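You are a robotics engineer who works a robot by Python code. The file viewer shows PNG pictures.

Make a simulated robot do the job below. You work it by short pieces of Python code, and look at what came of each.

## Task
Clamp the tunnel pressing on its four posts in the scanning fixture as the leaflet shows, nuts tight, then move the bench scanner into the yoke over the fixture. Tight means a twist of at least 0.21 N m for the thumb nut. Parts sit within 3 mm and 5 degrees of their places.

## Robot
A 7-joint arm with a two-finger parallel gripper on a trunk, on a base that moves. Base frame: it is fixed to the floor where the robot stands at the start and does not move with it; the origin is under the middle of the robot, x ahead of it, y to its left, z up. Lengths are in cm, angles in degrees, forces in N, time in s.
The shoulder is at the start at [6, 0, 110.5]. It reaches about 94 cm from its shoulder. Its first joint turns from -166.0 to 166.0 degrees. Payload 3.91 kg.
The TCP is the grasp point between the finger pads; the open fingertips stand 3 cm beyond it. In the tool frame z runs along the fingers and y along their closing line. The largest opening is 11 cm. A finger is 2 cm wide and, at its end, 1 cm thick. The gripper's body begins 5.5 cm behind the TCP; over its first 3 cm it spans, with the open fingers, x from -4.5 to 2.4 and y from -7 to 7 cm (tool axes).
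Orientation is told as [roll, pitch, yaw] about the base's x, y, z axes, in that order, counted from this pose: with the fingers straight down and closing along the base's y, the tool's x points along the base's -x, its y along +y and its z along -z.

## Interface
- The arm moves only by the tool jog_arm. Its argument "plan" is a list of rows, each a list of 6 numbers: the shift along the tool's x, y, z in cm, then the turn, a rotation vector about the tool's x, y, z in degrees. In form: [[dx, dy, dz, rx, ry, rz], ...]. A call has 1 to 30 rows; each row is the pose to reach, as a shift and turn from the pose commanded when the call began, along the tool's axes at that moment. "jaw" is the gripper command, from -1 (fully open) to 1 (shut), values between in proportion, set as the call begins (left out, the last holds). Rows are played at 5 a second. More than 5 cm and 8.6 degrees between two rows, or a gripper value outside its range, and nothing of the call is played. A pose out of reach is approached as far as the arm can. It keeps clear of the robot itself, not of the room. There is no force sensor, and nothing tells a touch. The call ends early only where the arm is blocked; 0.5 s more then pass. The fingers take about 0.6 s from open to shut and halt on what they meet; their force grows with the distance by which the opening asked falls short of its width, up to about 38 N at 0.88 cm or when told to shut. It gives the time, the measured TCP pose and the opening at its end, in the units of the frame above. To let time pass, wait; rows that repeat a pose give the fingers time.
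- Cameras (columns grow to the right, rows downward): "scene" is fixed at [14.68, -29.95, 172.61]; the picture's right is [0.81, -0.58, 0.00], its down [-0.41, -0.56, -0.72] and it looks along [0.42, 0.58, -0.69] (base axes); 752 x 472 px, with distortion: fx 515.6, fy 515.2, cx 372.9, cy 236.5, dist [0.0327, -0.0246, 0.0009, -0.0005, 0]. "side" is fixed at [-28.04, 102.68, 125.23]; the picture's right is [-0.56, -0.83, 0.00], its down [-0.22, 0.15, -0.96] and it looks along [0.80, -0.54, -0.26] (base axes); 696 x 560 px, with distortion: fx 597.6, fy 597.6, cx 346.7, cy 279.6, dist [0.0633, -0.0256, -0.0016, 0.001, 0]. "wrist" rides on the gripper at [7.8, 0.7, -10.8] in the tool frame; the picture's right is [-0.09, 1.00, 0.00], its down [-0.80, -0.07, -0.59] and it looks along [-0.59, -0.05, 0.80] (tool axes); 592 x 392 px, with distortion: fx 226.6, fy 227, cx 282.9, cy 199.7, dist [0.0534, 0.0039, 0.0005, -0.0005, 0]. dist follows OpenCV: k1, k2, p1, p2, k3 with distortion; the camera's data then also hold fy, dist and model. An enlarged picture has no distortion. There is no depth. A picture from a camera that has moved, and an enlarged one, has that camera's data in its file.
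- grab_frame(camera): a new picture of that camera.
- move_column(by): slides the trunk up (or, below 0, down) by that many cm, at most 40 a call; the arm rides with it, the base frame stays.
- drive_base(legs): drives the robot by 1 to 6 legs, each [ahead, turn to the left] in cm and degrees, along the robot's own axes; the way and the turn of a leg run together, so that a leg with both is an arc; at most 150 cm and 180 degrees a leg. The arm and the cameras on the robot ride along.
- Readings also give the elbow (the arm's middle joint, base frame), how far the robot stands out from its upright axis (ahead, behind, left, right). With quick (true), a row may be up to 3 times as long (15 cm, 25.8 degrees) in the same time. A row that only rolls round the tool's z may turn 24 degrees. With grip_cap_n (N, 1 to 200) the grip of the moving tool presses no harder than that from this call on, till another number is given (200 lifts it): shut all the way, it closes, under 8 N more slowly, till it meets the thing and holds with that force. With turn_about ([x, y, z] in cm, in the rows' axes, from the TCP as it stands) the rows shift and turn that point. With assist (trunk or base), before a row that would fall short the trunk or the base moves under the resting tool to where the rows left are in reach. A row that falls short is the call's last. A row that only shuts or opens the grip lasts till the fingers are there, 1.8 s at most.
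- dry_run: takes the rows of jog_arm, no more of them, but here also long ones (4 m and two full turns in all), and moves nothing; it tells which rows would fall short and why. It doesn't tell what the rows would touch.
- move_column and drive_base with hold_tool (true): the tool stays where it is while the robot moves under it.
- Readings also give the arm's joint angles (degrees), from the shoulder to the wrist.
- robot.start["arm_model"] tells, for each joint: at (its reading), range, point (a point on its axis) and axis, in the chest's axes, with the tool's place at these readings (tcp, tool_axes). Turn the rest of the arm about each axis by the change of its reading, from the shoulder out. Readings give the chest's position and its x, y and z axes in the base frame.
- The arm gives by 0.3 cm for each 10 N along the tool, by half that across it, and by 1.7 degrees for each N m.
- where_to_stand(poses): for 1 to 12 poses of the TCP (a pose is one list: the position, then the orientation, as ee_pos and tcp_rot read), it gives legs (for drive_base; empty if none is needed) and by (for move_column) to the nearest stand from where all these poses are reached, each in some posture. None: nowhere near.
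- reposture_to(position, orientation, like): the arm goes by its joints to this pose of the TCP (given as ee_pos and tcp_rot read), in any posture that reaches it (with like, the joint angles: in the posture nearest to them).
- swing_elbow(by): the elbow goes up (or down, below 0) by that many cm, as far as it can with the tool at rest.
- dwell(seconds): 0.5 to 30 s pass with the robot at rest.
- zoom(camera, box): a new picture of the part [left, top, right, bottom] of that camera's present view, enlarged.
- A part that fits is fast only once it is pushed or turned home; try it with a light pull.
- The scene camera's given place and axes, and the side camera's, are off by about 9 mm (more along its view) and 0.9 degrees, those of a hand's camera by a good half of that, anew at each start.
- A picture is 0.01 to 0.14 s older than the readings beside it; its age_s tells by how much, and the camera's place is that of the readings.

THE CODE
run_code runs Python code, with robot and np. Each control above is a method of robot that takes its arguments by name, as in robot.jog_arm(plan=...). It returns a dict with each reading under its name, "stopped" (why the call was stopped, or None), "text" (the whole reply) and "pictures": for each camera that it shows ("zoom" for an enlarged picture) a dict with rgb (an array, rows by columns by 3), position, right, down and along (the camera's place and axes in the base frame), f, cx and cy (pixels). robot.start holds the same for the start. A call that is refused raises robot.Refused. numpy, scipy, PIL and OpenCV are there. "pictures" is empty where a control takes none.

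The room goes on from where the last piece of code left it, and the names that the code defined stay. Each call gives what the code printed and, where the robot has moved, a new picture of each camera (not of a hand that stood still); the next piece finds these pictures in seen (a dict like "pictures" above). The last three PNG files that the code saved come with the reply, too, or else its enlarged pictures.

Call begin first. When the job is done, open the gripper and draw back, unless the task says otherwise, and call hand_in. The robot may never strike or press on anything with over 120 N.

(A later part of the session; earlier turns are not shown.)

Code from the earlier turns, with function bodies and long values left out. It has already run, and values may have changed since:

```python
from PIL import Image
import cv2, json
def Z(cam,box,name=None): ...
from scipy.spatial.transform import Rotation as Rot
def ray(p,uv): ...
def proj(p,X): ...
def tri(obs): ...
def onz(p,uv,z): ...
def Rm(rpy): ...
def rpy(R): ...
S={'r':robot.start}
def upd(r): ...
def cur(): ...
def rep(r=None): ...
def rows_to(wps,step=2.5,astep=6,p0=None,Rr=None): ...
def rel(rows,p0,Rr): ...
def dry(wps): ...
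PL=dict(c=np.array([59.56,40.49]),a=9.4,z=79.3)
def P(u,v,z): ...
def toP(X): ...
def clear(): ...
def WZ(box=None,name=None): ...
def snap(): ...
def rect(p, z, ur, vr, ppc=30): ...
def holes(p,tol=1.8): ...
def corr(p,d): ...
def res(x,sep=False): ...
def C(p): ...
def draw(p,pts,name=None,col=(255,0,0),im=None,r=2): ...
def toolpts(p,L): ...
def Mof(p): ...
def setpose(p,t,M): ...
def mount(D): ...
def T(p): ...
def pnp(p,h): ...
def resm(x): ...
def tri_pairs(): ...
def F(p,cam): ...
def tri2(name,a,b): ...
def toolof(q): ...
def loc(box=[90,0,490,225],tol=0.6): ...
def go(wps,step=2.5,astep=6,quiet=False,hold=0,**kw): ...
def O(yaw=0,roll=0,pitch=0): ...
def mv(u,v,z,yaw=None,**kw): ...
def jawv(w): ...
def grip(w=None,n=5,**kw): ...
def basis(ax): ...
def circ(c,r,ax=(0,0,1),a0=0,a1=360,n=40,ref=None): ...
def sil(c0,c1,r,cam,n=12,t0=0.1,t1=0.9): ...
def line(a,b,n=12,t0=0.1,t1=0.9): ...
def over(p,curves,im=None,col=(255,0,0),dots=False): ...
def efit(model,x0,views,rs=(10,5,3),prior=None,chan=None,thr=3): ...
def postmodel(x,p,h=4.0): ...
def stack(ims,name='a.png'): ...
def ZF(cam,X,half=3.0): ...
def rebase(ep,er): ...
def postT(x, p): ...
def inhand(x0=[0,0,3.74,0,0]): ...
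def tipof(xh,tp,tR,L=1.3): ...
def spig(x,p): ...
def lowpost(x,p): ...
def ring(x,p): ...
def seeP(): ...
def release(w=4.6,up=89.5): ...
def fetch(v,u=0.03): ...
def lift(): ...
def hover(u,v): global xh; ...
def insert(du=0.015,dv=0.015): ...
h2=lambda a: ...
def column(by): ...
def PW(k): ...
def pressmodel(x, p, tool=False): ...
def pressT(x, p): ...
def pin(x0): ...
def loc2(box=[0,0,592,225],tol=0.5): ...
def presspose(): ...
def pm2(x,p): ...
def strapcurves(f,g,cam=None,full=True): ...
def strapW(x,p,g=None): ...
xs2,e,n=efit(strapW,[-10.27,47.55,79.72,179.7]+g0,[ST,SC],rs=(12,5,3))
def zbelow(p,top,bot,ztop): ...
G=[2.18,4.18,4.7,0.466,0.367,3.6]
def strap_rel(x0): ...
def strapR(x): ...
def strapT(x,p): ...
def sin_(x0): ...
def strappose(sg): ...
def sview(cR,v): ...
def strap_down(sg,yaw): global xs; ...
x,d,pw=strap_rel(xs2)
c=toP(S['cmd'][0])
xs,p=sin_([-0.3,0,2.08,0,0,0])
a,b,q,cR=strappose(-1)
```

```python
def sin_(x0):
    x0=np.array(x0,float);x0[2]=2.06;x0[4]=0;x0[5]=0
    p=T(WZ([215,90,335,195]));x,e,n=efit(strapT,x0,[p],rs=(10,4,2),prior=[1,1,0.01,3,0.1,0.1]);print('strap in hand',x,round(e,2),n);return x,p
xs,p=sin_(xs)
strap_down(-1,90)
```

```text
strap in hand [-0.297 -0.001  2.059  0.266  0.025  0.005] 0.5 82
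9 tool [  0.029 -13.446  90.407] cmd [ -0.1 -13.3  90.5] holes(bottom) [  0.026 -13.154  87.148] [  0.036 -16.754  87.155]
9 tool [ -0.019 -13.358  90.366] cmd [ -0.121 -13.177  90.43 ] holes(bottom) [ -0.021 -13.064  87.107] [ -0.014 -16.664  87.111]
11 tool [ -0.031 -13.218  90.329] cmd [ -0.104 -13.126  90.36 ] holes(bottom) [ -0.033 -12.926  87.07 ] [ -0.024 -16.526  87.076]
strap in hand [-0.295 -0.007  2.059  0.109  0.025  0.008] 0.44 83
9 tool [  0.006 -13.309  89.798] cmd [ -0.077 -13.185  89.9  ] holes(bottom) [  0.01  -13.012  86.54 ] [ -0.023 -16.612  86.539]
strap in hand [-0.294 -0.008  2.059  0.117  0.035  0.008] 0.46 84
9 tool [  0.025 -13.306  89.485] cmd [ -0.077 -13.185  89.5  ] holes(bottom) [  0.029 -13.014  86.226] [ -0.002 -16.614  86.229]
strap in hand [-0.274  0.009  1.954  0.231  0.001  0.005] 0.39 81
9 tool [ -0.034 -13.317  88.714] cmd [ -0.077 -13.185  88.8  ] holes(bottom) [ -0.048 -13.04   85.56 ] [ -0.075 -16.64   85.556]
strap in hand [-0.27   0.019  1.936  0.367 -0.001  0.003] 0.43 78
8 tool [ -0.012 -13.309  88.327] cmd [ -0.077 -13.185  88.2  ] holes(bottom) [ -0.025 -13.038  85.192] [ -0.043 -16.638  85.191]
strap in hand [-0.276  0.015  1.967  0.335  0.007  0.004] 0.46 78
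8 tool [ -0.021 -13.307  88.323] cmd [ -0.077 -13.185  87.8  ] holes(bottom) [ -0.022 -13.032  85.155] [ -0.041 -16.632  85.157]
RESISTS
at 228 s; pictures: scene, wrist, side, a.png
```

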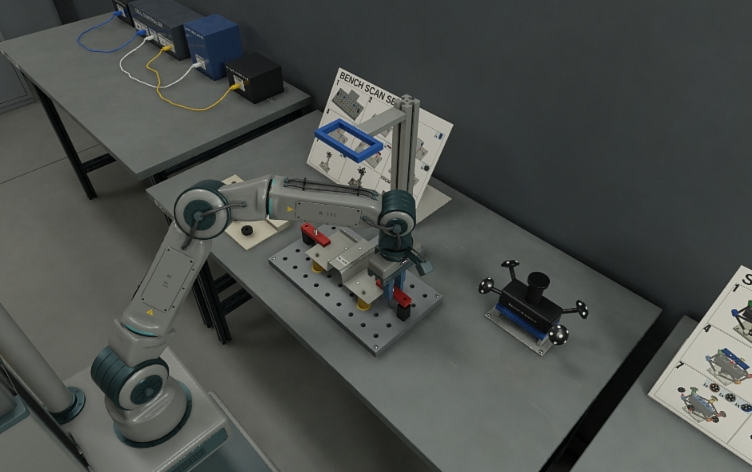

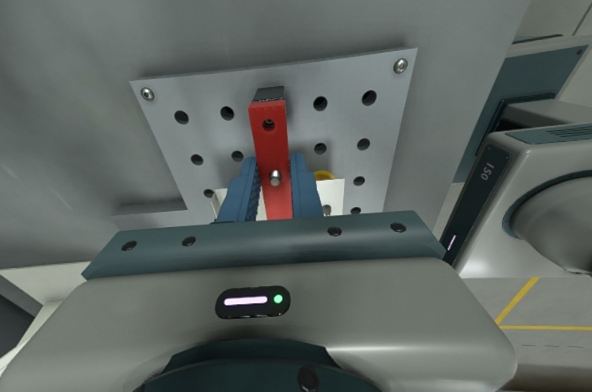

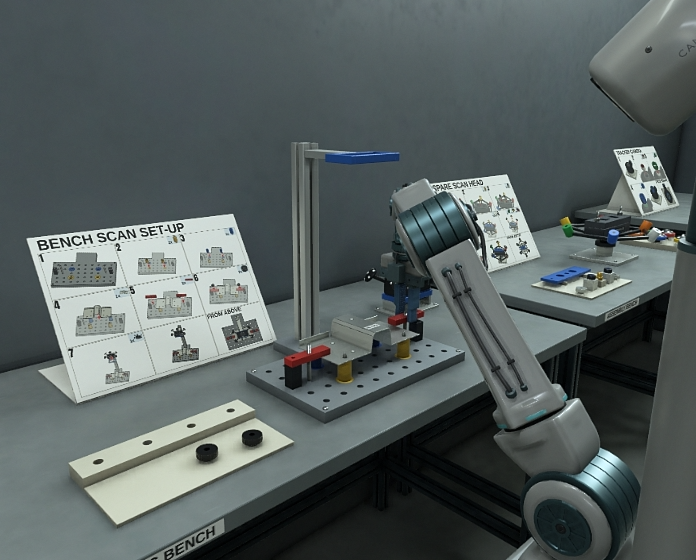

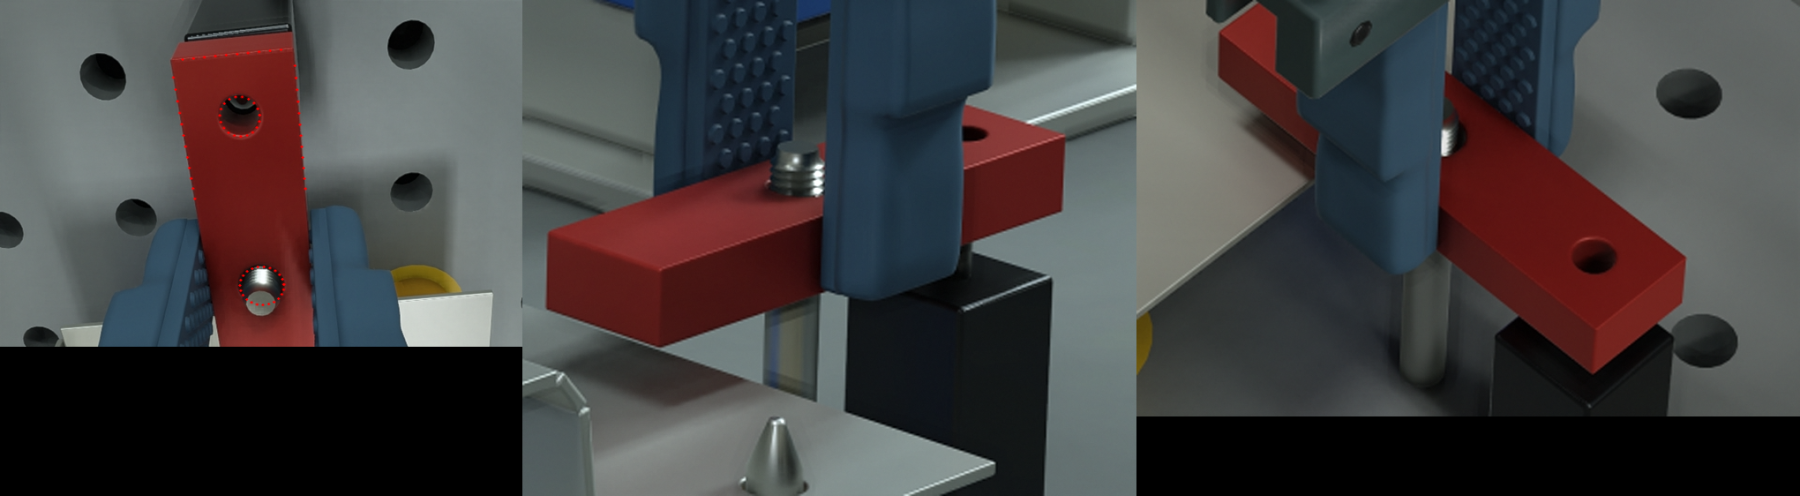

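```python
c=toP(S['cmd'][0]);mv(c[0],c[1],88.6,step=0.3)
q,hh=loc2([60,0,520,220]);pw=WZ([245,105,305,195]);pw=setpose(pw,q['position'],Mof(q))
vs=ZF('side',P(0,-14.5,85),2.6);vc=ZF('scene',P(0,-14.5,84),3.2)
def studm(x,p): return sil(P(x[0],x[1],82.3),P(x[0],x[1],83.6),x[2],p['position'])
x,e,n=efit(studm,[0,-13,0.4],[vs,vc],rs=(8,4,2));print('stud',x,e,n)
Image.fromarray(cv2.resize(pw['rgb'],None,fx=2,fy=2,interpolation=cv2.INTER_CUBIC)).save('b.png')
stack([over(v,studm(x,v)+[circ(P(0,-16.6,84.07),0.3)],dots=True) for v in (vs,vc)])
```

```text
P [ -0.092 -13.236  88.44 ] rot [0.1, 0.0, 98.7] err [-0.007 -0.052 -0.16 ] [-0.015  0.099 -0.14 ] open 2.15 q [-5.2, 35.5, -53.3, 75.1, 28.0, 82.9, -135.8] clr 8.6
stud [ -0.002 -13.036   0.397] 0.3032371427524613 22
at 229 s; pictures: scene, wrist, side, b.png, a.png
```

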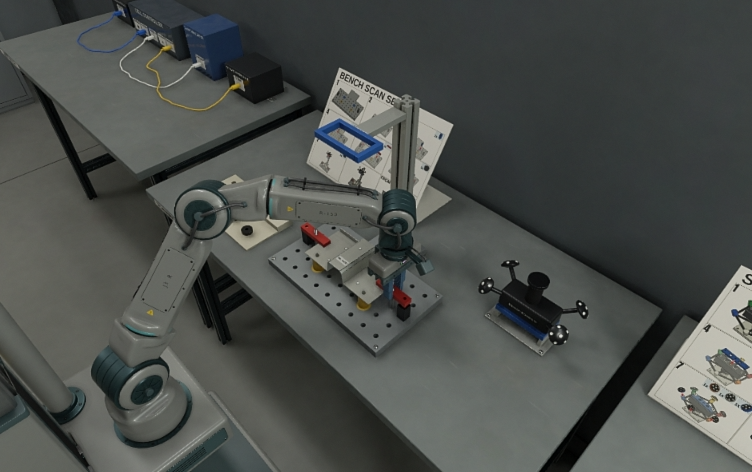

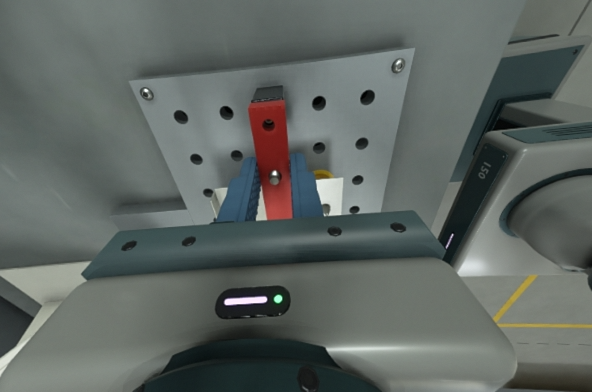

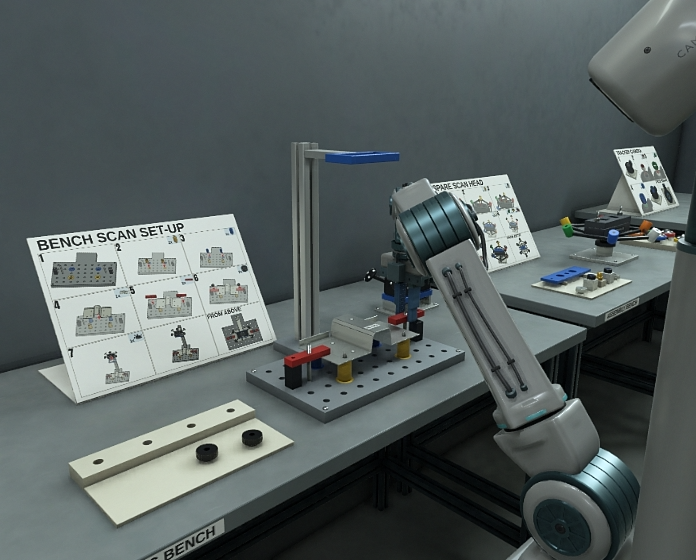

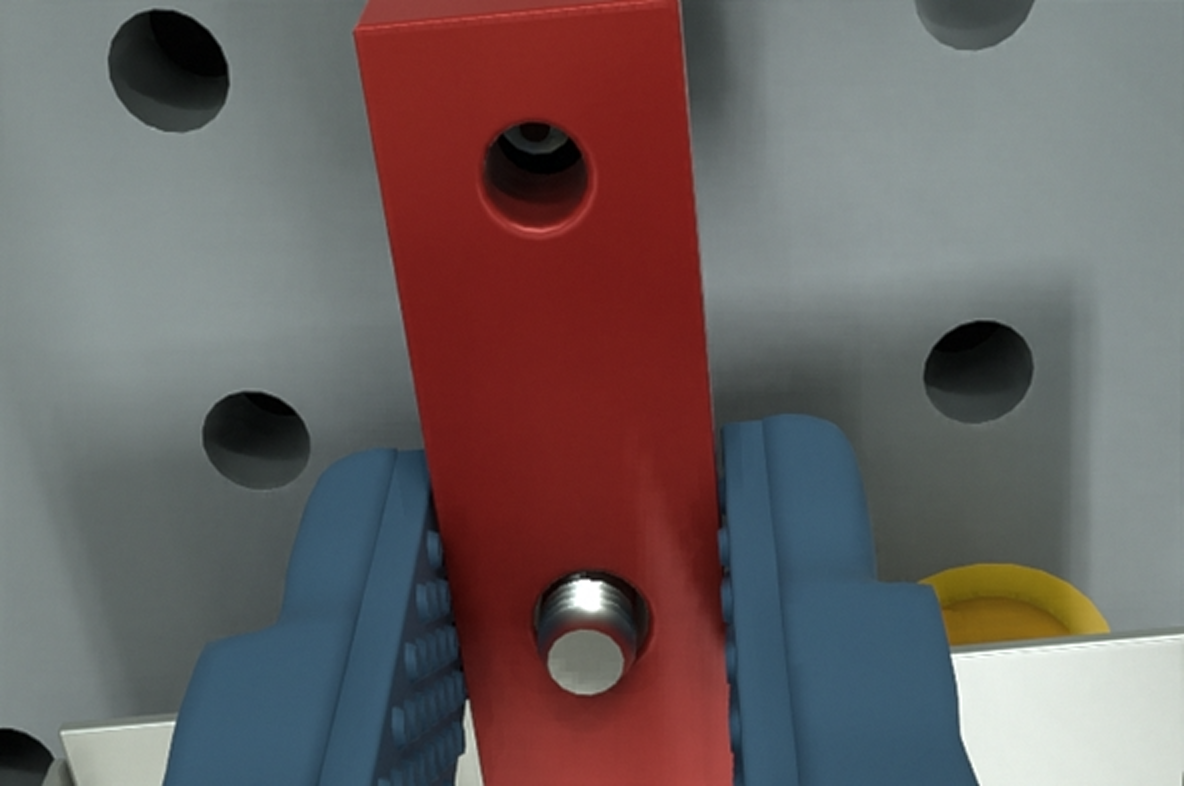

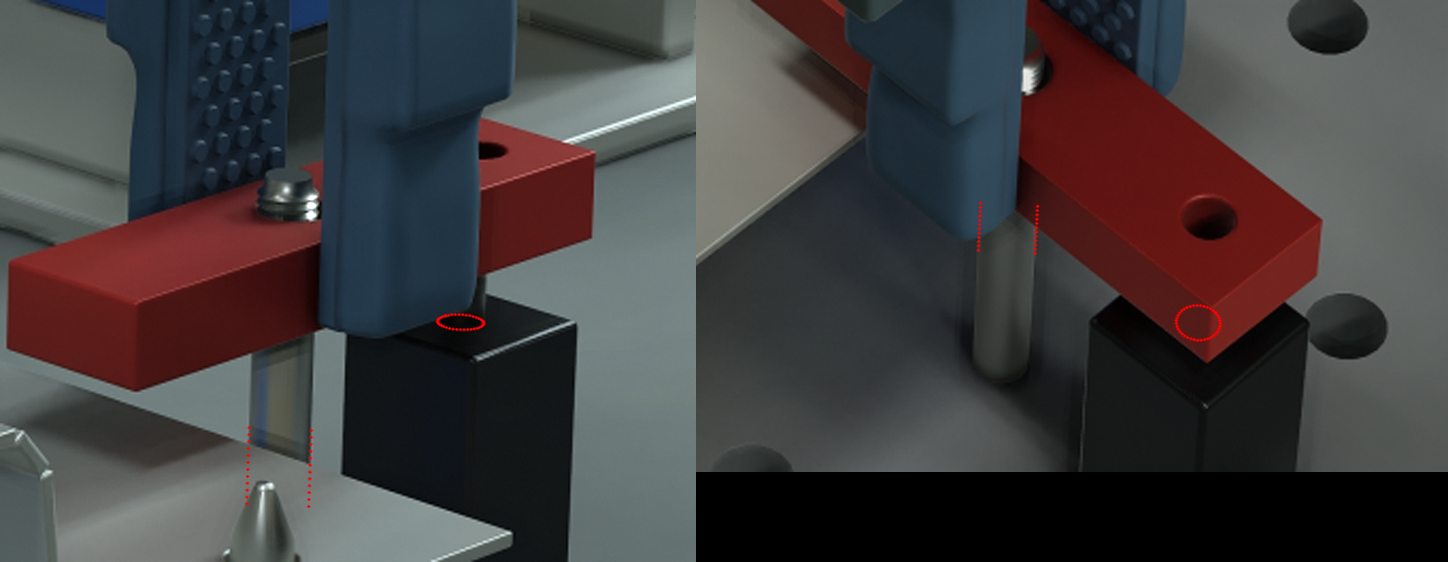

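```python
xs=np.array([-0.29,0.005,2.05,0.25,0,0])
c=toP(S['cmd'][0]);mv(c[0]+0.05,c[1]+0.02,88.7,quiet=True);a,b,q,cR=strappose(-1)
for z in (88.4,88.15):
    mv(c[0]+0.05,c[1]+0.02,z,step=0.2,quiet=True);a,b,q,cR=strappose(-1)
stack([WZ([245,105,305,195])['rgb'],ZF('side',P(0,-14.5,85),2.6)['rgb']])
```

```text
11 tool [  0.029 -13.307  88.682] cmd [ -0.027 -13.165  88.7  ] holes(bottom) [  0.019 -13.017  85.432] [ -0.006 -16.617  85.432]
10 tool [  0.034 -13.314  88.33 ] cmd [ -0.027 -13.165  88.4  ] holes(bottom) [  0.028 -13.022  85.081] [  0.002 -16.622  85.079]
9 tool [  0.029 -13.312  88.324] cmd [ -0.027 -13.165  88.15 ] holes(bottom) [  0.026 -13.021  85.074] [ -0.    -16.621  85.073]
at 231 s; pictures: scene, wrist, side, a.png
```

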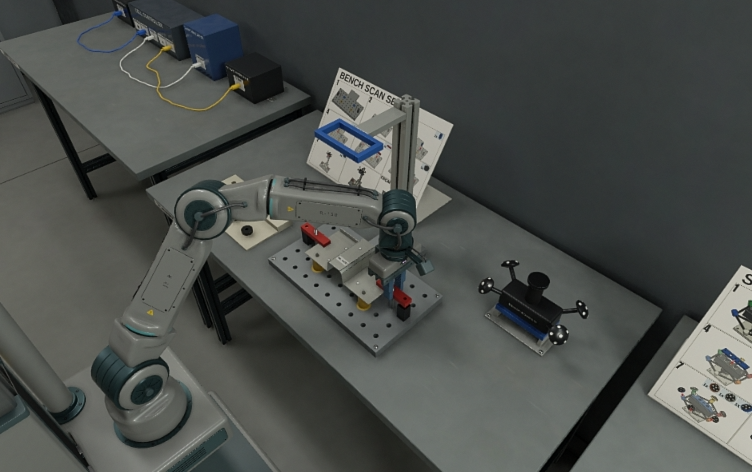

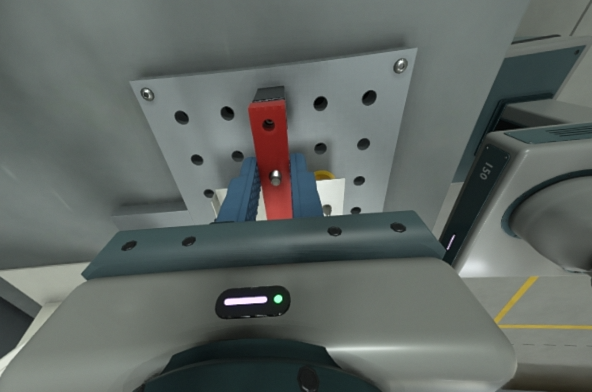

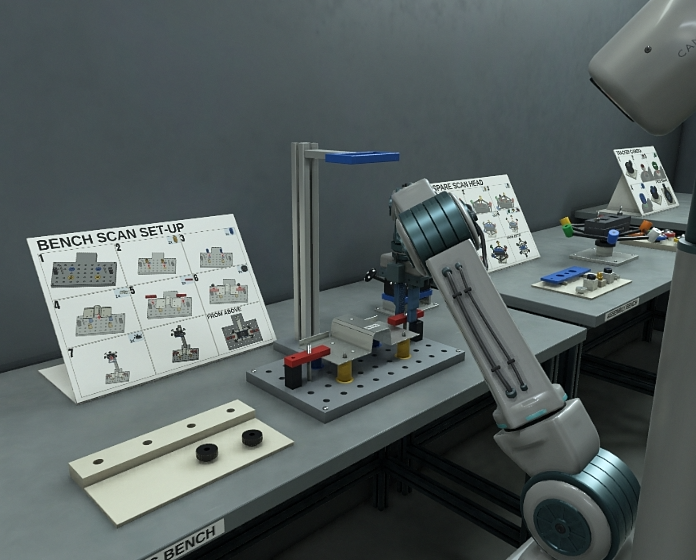

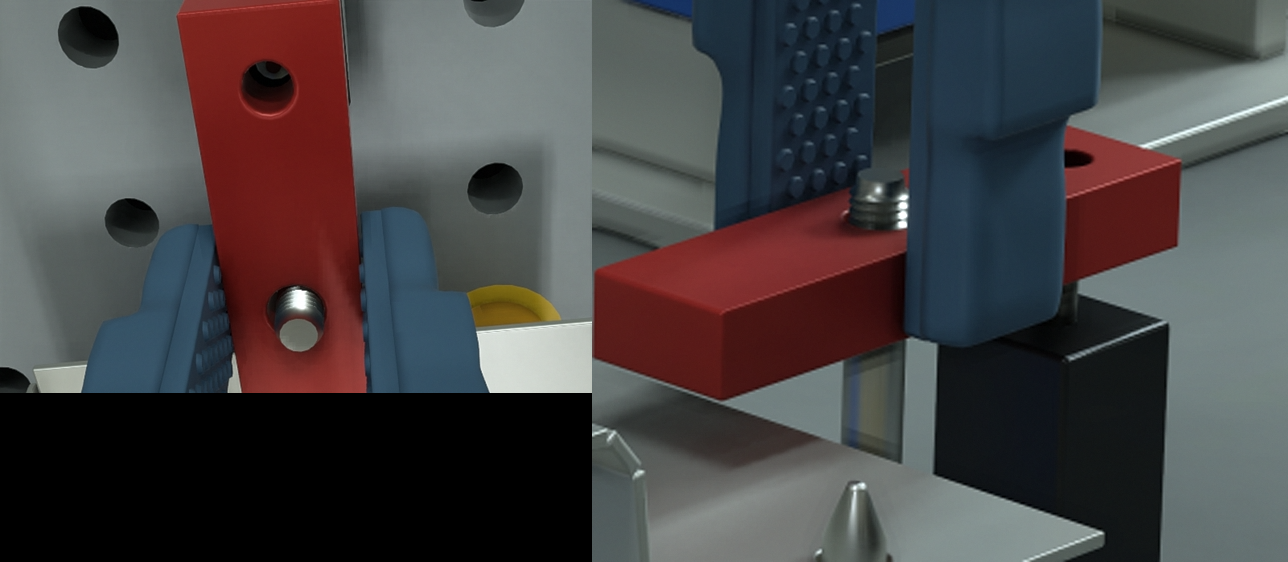

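```python
c=toP(S['cmd'][0]);mv(c[0],c[1],88.4,quiet=True)
q,hh=loc2([60,0,520,220]);pw=WZ([250,110,295,190]);pw=setpose(pw,q['position'],Mof(q))
vs=ZF('side',P(0,-14,85.5),3.6);vc=ZF('scene',P(0,-14,85.5),3.6)
def sm(x,p):
    R=Rot.from_euler('xyz',[x[4],x[5],x[3]+PL['a']],degrees=True).as_matrix();cc=P(*x[:3]);f=lambda a:cc+np.array(a,float)@R.T
    if abs(p['position'][1]-102)<3: return [f(line([-1.09,-4.18,0],[1.09,-4.18,0])),f(line([1.09,-4.18,0],[1.09,-1.3,0])),f(line([1.09,-4.18,-1.2],[1.09,-1.3,-1.2])),f(line([-1.09,-4.18,0],[-1.09,-1.3,0])),f(line([1.09,4.7,0],[1.09,4.7,-1.2])),f(line([1.09,-4.18,0],[1.09,-4.18,-1.2])),f(line([-1.09,-4.18,0],[-1.09,-4.18,-1.2])),f(line([1.09,2.5,-1.2],[1.09,4.7,-1.2]))]
    return [f(circ([0,3.6,0],0.367,n=20)),f(line([-1.09,4.7,0],[1.09,4.7,0])),f(line([-1.09,1,0],[-1.09,4.7,0])),f(line([1.09,1,0],[1.09,4.7,0])),f(line([1.09,1,-1.2],[1.09,4.7,-1.2])),f(line([-1.09,4.7,-1.2],[1.09,4.7,-1.2]))]
x,e,n=efit(sm,[0,-13,86.3,180,0,0],[vs,vc],rs=(8,4,2));print('strap by fixed cams',x,e,n)
im=over(pw,[circ(P(0,-16.6,85.0),0.13),circ(P(0,-13,86.77),0.3),circ(P(0,-16.6,x[2]),0.36),circ(P(0,-13,x[2]),0.46),circ(P(0,-16.6,x[2]-1.2),0.34)],dots=True,col=(0,255,0))
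Image.fromarray(cv2.resize(im[:,150:450],None,fx=3,fy=3,interpolation=cv2.INTER_CUBIC)).save('b.png')
stack([over(v,sm(x,v),dots=True,col=(0,255,0)) for v in (vs,vc)])
```

```text
strap by fixed cams [  0.04  -13.079  86.329 179.7     0.492   0.01 ] 0.4453277348378615 164
at 232 s; pictures: scene, wrist, side, b.png, a.png
```

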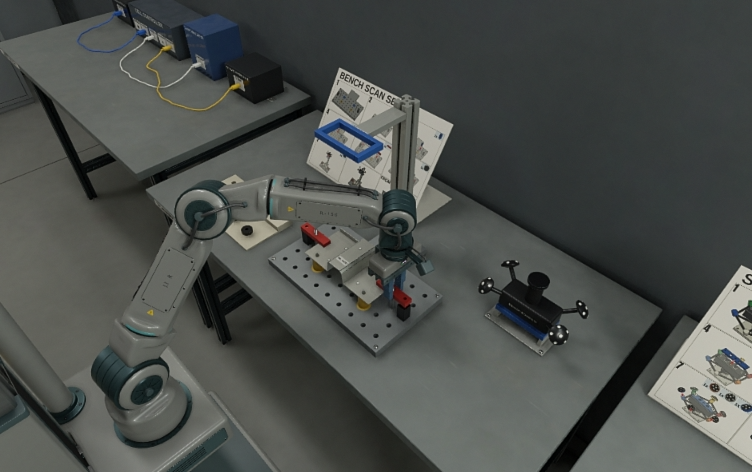

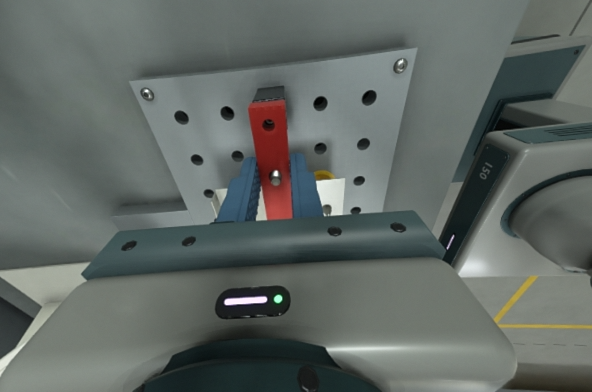

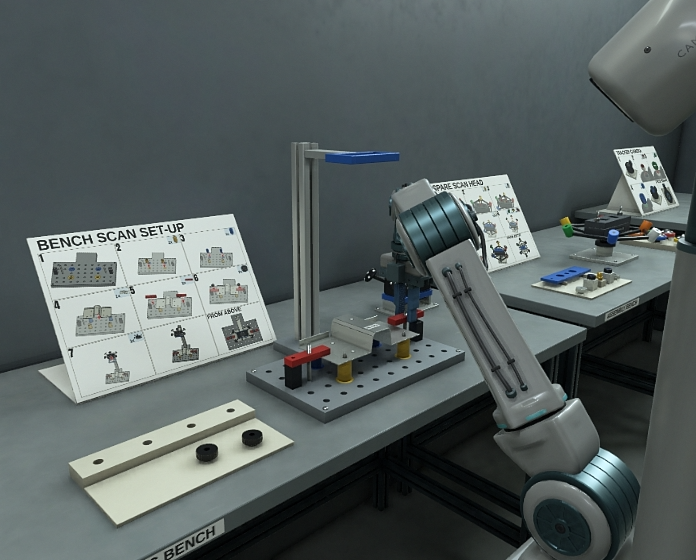

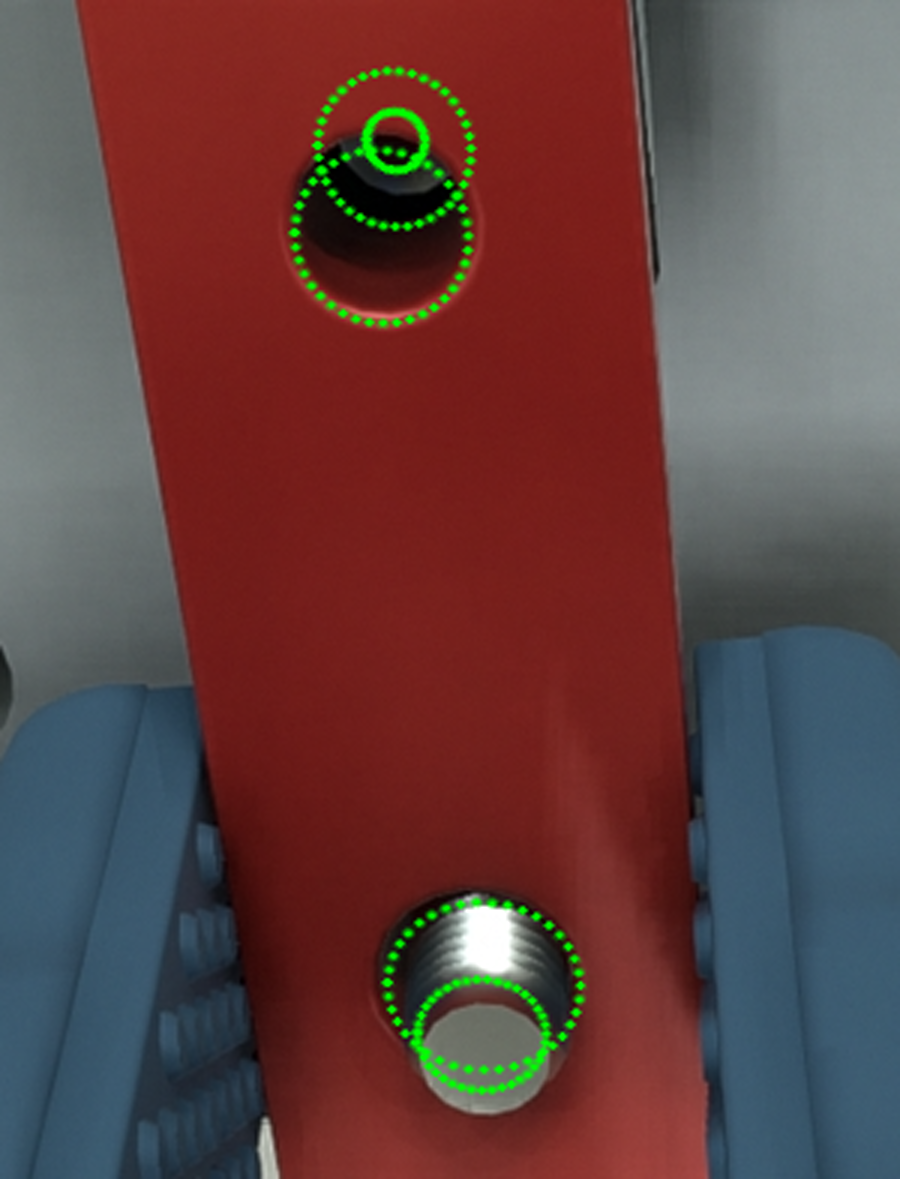

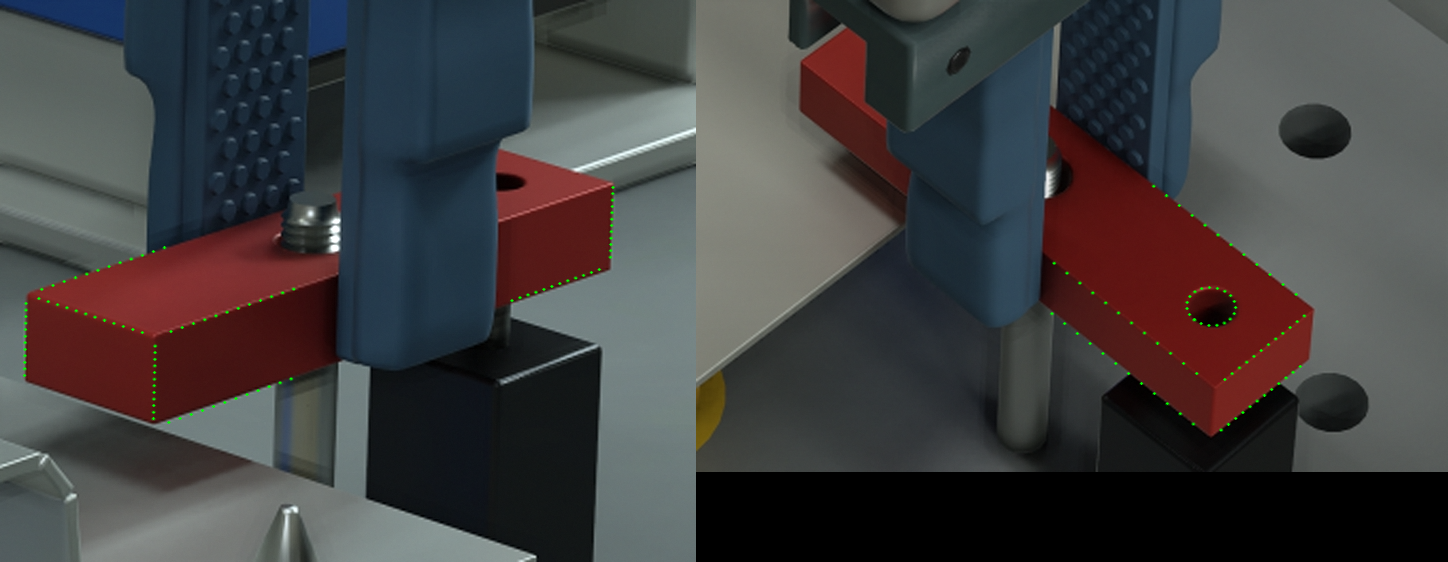

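```python
xs=np.array([-0.25,0.005,2.0,0.25,0,0])
c=toP(S['cmd'][0]);u_,v_=c[0]-0.025,c[1]+0.07
mv(u_,v_,88.75,quiet=True);a,b,q,cR=strappose(-1)
for z in (88.45,88.15):
    mv(u_,v_,z,step=0.2,quiet=True);a,b,q,cR=strappose(-1)
stack([WZ([245,105,305,195])['rgb'],ZF('side',P(0,-14.5,85),2.6)['rgb']])
```

```text
11 tool [  0.05  -13.295  88.726] cmd [ -0.052 -13.095  88.75 ] holes(bottom) [  0.038 -13.044  85.526] [  0.015 -16.644  85.525]
9 tool [  0.063 -13.307  88.408] cmd [ -0.052 -13.095  88.45 ] holes(bottom) [  0.054 -13.056  85.208] [  0.029 -16.656  85.207]
10 tool [  0.048 -13.302  88.33 ] cmd [ -0.052 -13.095  88.15 ] holes(bottom) [  0.045 -13.054  85.129] [  0.019 -16.654  85.132]
at 233 s; pictures: scene, wrist, side, a.png
```

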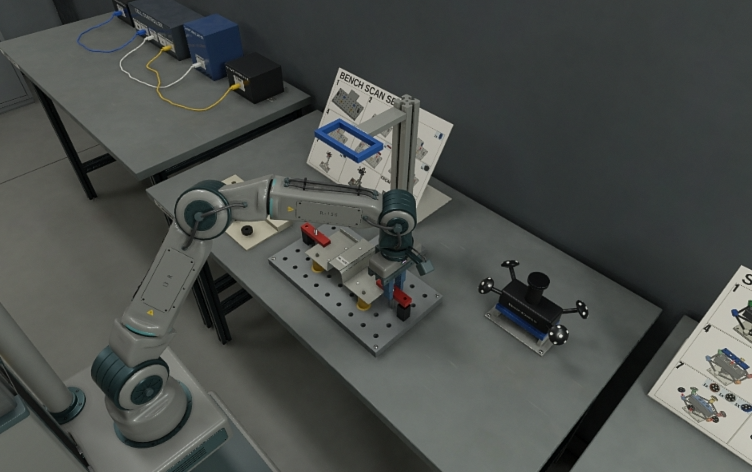

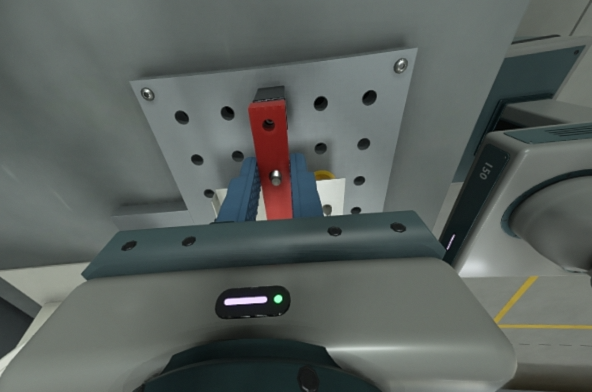

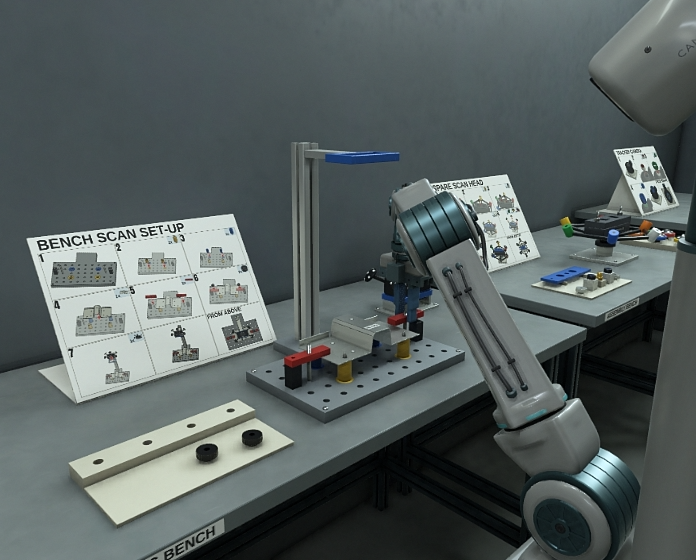

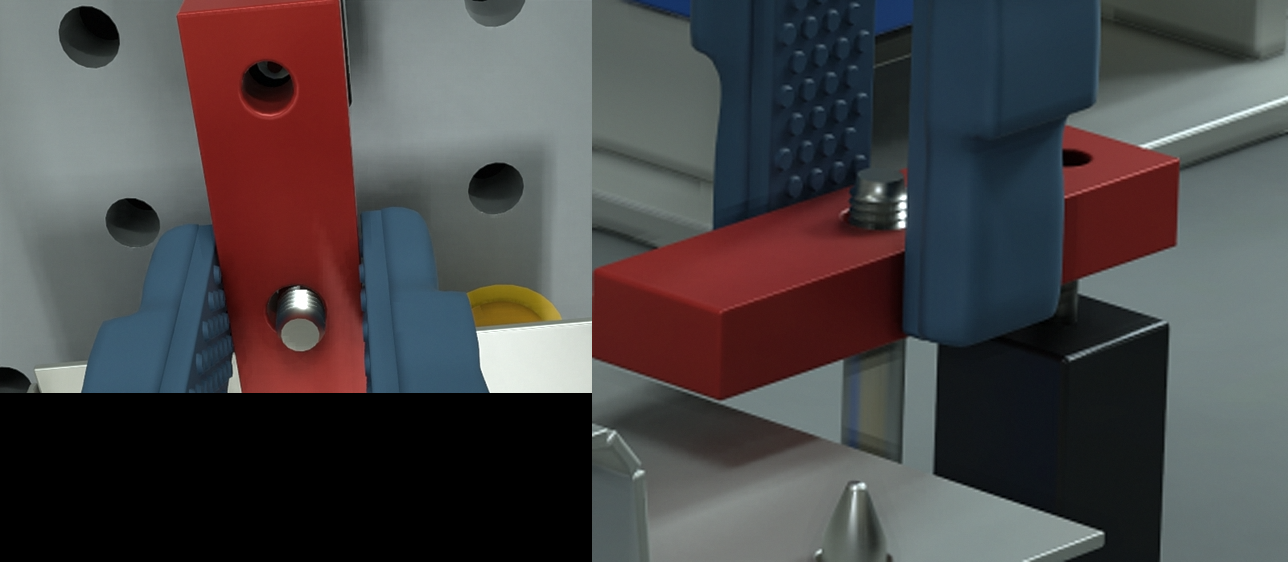

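```python
c=toP(S['cmd'][0]);u_,v_=c[0],c[1]
mv(u_,v_,88.65,quiet=True)
for i in range(6):
    a,b,q,cR=strappose(-1);dd=np.array([0,-12.995])-a[:2]
    if np.abs(dd).max()<0.022: break
    u_+=np.clip(dd[0],-.05,.05);v_+=np.clip(dd[1],-.05,.05);mv(u_,v_,88.65-0.02*i,quiet=True)
for z in (88.35,88.15):
    mv(u_,v_,z,step=0.2,quiet=True);a,b,q,cR=strappose(-1)
stack([WZ([245,105,305,195])['rgb'],ZF('side',P(0,-14.5,85),2.6)['rgb']])
```

```text
11 tool [  0.069 -13.291  88.566] cmd [ -0.052 -13.095  88.65 ] holes(bottom) [  0.055 -13.035  85.367] [  0.031 -16.634  85.36 ]
11 tool [  0.002 -13.209  88.56 ] cmd [ -0.102 -13.056  88.65 ] holes(bottom) [ -0.005 -12.957  85.36 ] [ -0.03  -16.557  85.358]
11 tool [ -0.001 -13.221  88.565] cmd [ -0.097 -13.094  88.63 ] holes(bottom) [ -0.01  -12.969  85.365] [ -0.035 -16.569  85.363]
10 tool [ -0.063 -13.295  88.527] cmd [ -0.087 -13.12   88.61 ] holes(bottom) [ -0.071 -13.046  85.327] [ -0.096 -16.646  85.327]
10 tool [  0.034 -13.302  88.492] cmd [ -0.037 -13.07   88.59 ] holes(bottom) [  0.023 -13.051  85.292] [ -0.002 -16.651  85.292]
10 tool [ -0.026 -13.206  88.469] cmd [ -0.06 -13.02  88.57] holes(bottom) [ -0.035 -12.957  85.269] [ -0.059 -16.557  85.27 ]
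10 tool [  0.048 -13.177  88.278] cmd [ -0.025 -13.058  88.35 ] holes(bottom) [  0.039 -12.925  85.078] [  0.014 -16.525  85.076]
10 tool [  0.02  -13.211  88.096] cmd [ -0.025 -13.058  88.15 ] holes(bottom) [  0.013 -12.963  84.896] [ -0.012 -16.563  84.898]
at 238 s; pictures: scene, wrist, side, a.png
```

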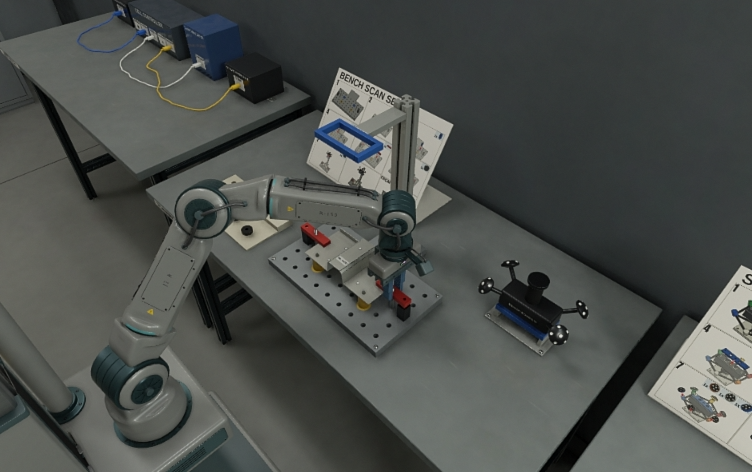

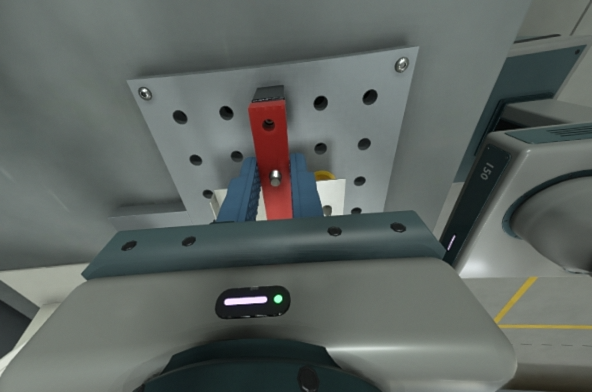

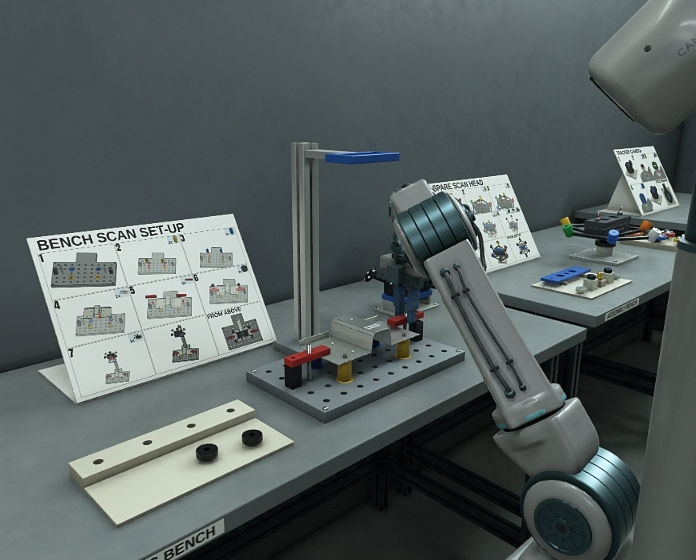

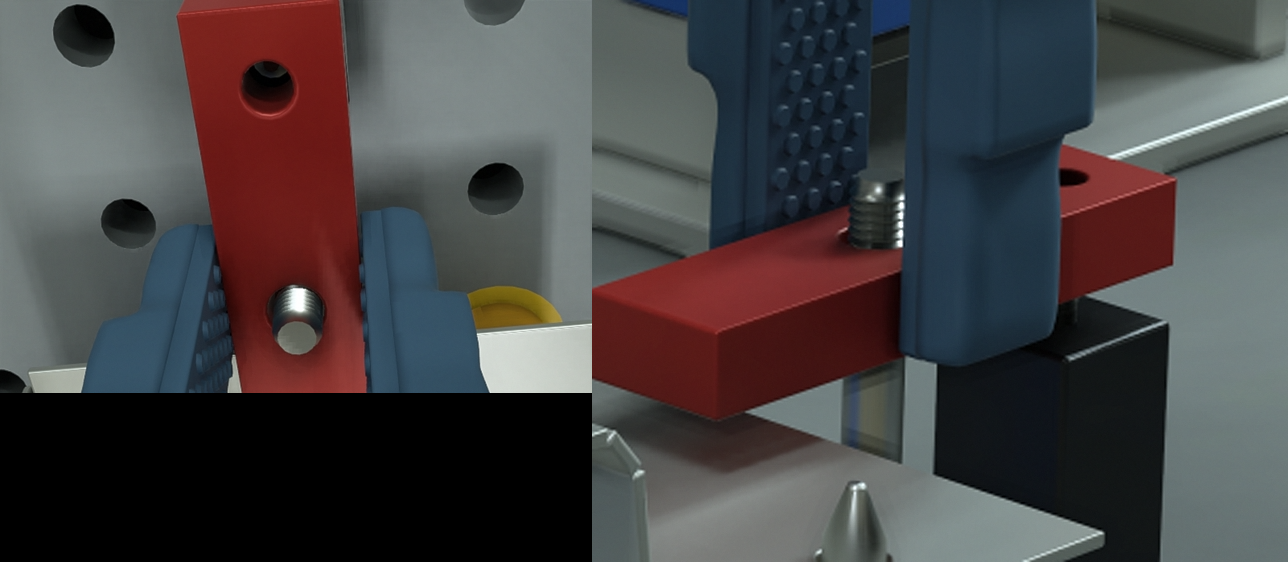

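```python
for z in (87.85,87.55,87.3,87.15):
    mv(u_,v_-0.01,z,step=0.2,quiet=True);a,b,q,cR=strappose(-1)
    if z>87.5 and toolof(q)[0][2]-z>0.12: print('RESISTS');break
stack([WZ([245,105,305,195])['rgb'],ZF('side',P(0,-13.5,85),3.2)['rgb'],ZF('scene',P(0,-13.5,85),3.2)['rgb']])
```

```text
8 tool [  0.033 -13.221  87.783] cmd [ -0.025 -13.068  87.85 ] holes(bottom) [  0.022 -12.97   84.583] [ -0.003 -16.57   84.582]
8 tool [  0.024 -13.224  87.472] cmd [ -0.025 -13.068  87.55 ] holes(bottom) [  0.015 -12.972  84.272] [ -0.011 -16.572  84.27 ]
8 tool [  0.035 -13.222  87.326] cmd [ -0.025 -13.068  87.3  ] holes(bottom) [  0.029 -12.973  84.126] [  0.003 -16.573  84.127]
8 tool [  0.029 -13.217  87.319] cmd [ -0.025 -13.068  87.15 ] holes(bottom) [  0.029 -12.974  84.118] [  0.004 -16.574  84.126]
at 240 s; pictures: scene, wrist, side, a.png
```

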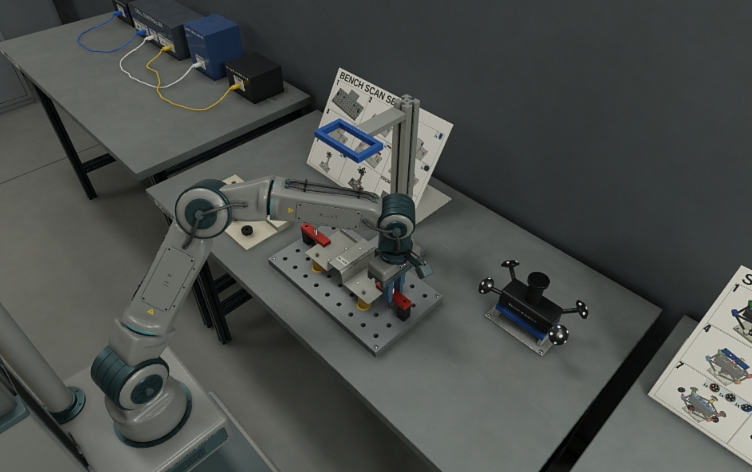

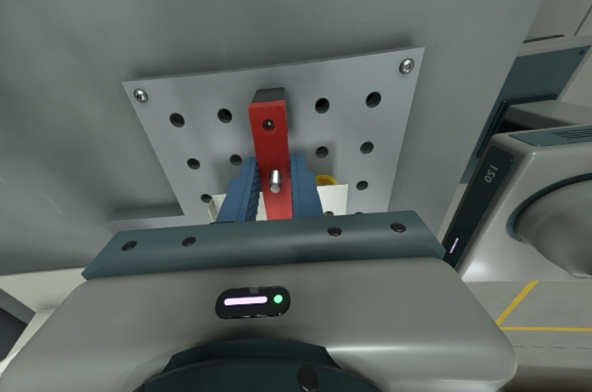

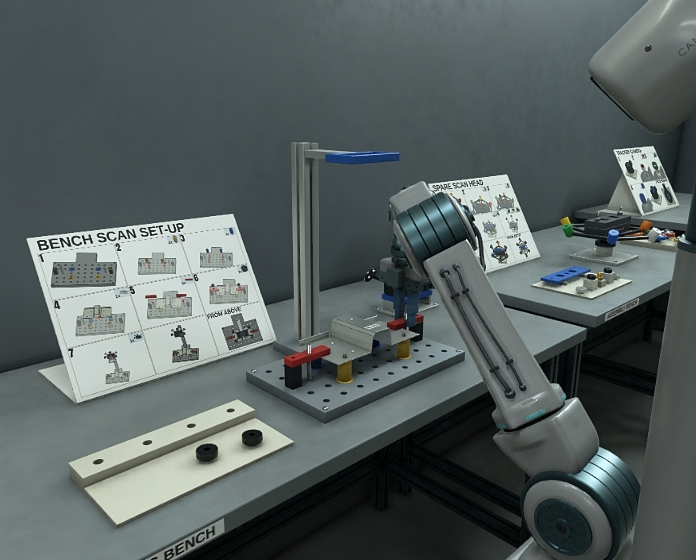

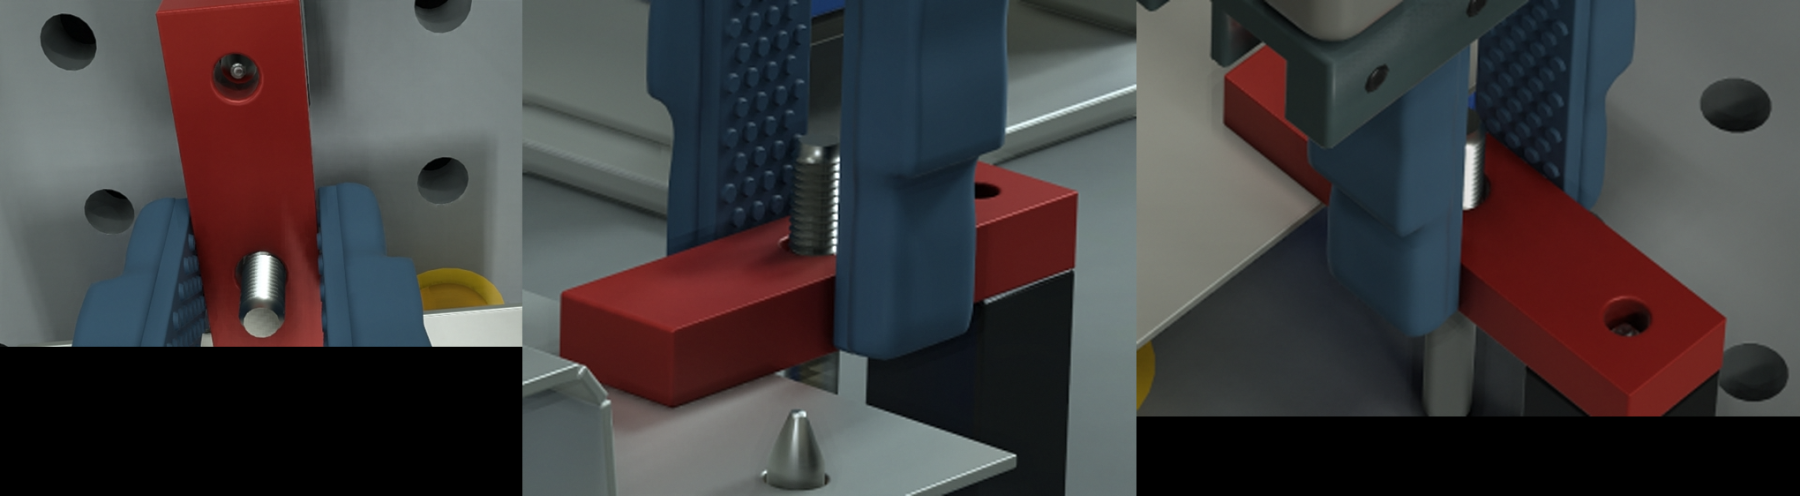

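```python
mv(u_,v_,87.35,quiet=True);grip(3.6,n=4,quiet=True);mv(u_,v_,90.8,step=1.2,quiet=True)
go([(P(-12,-13,91),O(90)),(P(-14,0,92),O(20)),(P(-14,0,92),O(0))],step=2.5,astep=7)
NS=[ZF('side',P(-7.6,38.35,79.3),2.2),ZF('scene',P(-7.6,38.35,79.3),2.2),ZF('side',P(-8.6,31.4,79.3),2.2),ZF('scene',P(-8.6,31.4,79.3),2.2)]
gam=lambda im:(255*(im/255.)**0.55).astype(np.uint8)
stack([gam(v['rgb']) for v in NS[:2]]);stack([gam(v['rgb']) for v in NS[2:]],'b.png')
```

```text
P [-13.99   -0.192  91.87 ] rot [0.1, -0.1, 9.0] err [ 0.041 -0.188 -0.13 ] [ 0.115 -0.083 -0.177] open 3.66 q [-68.0, 16.9, -100.7, 107.4, 17.3, 76.5, -37.5] clr 11.8
at 247 s; pictures: scene, wrist, side, a.png, b.png
```

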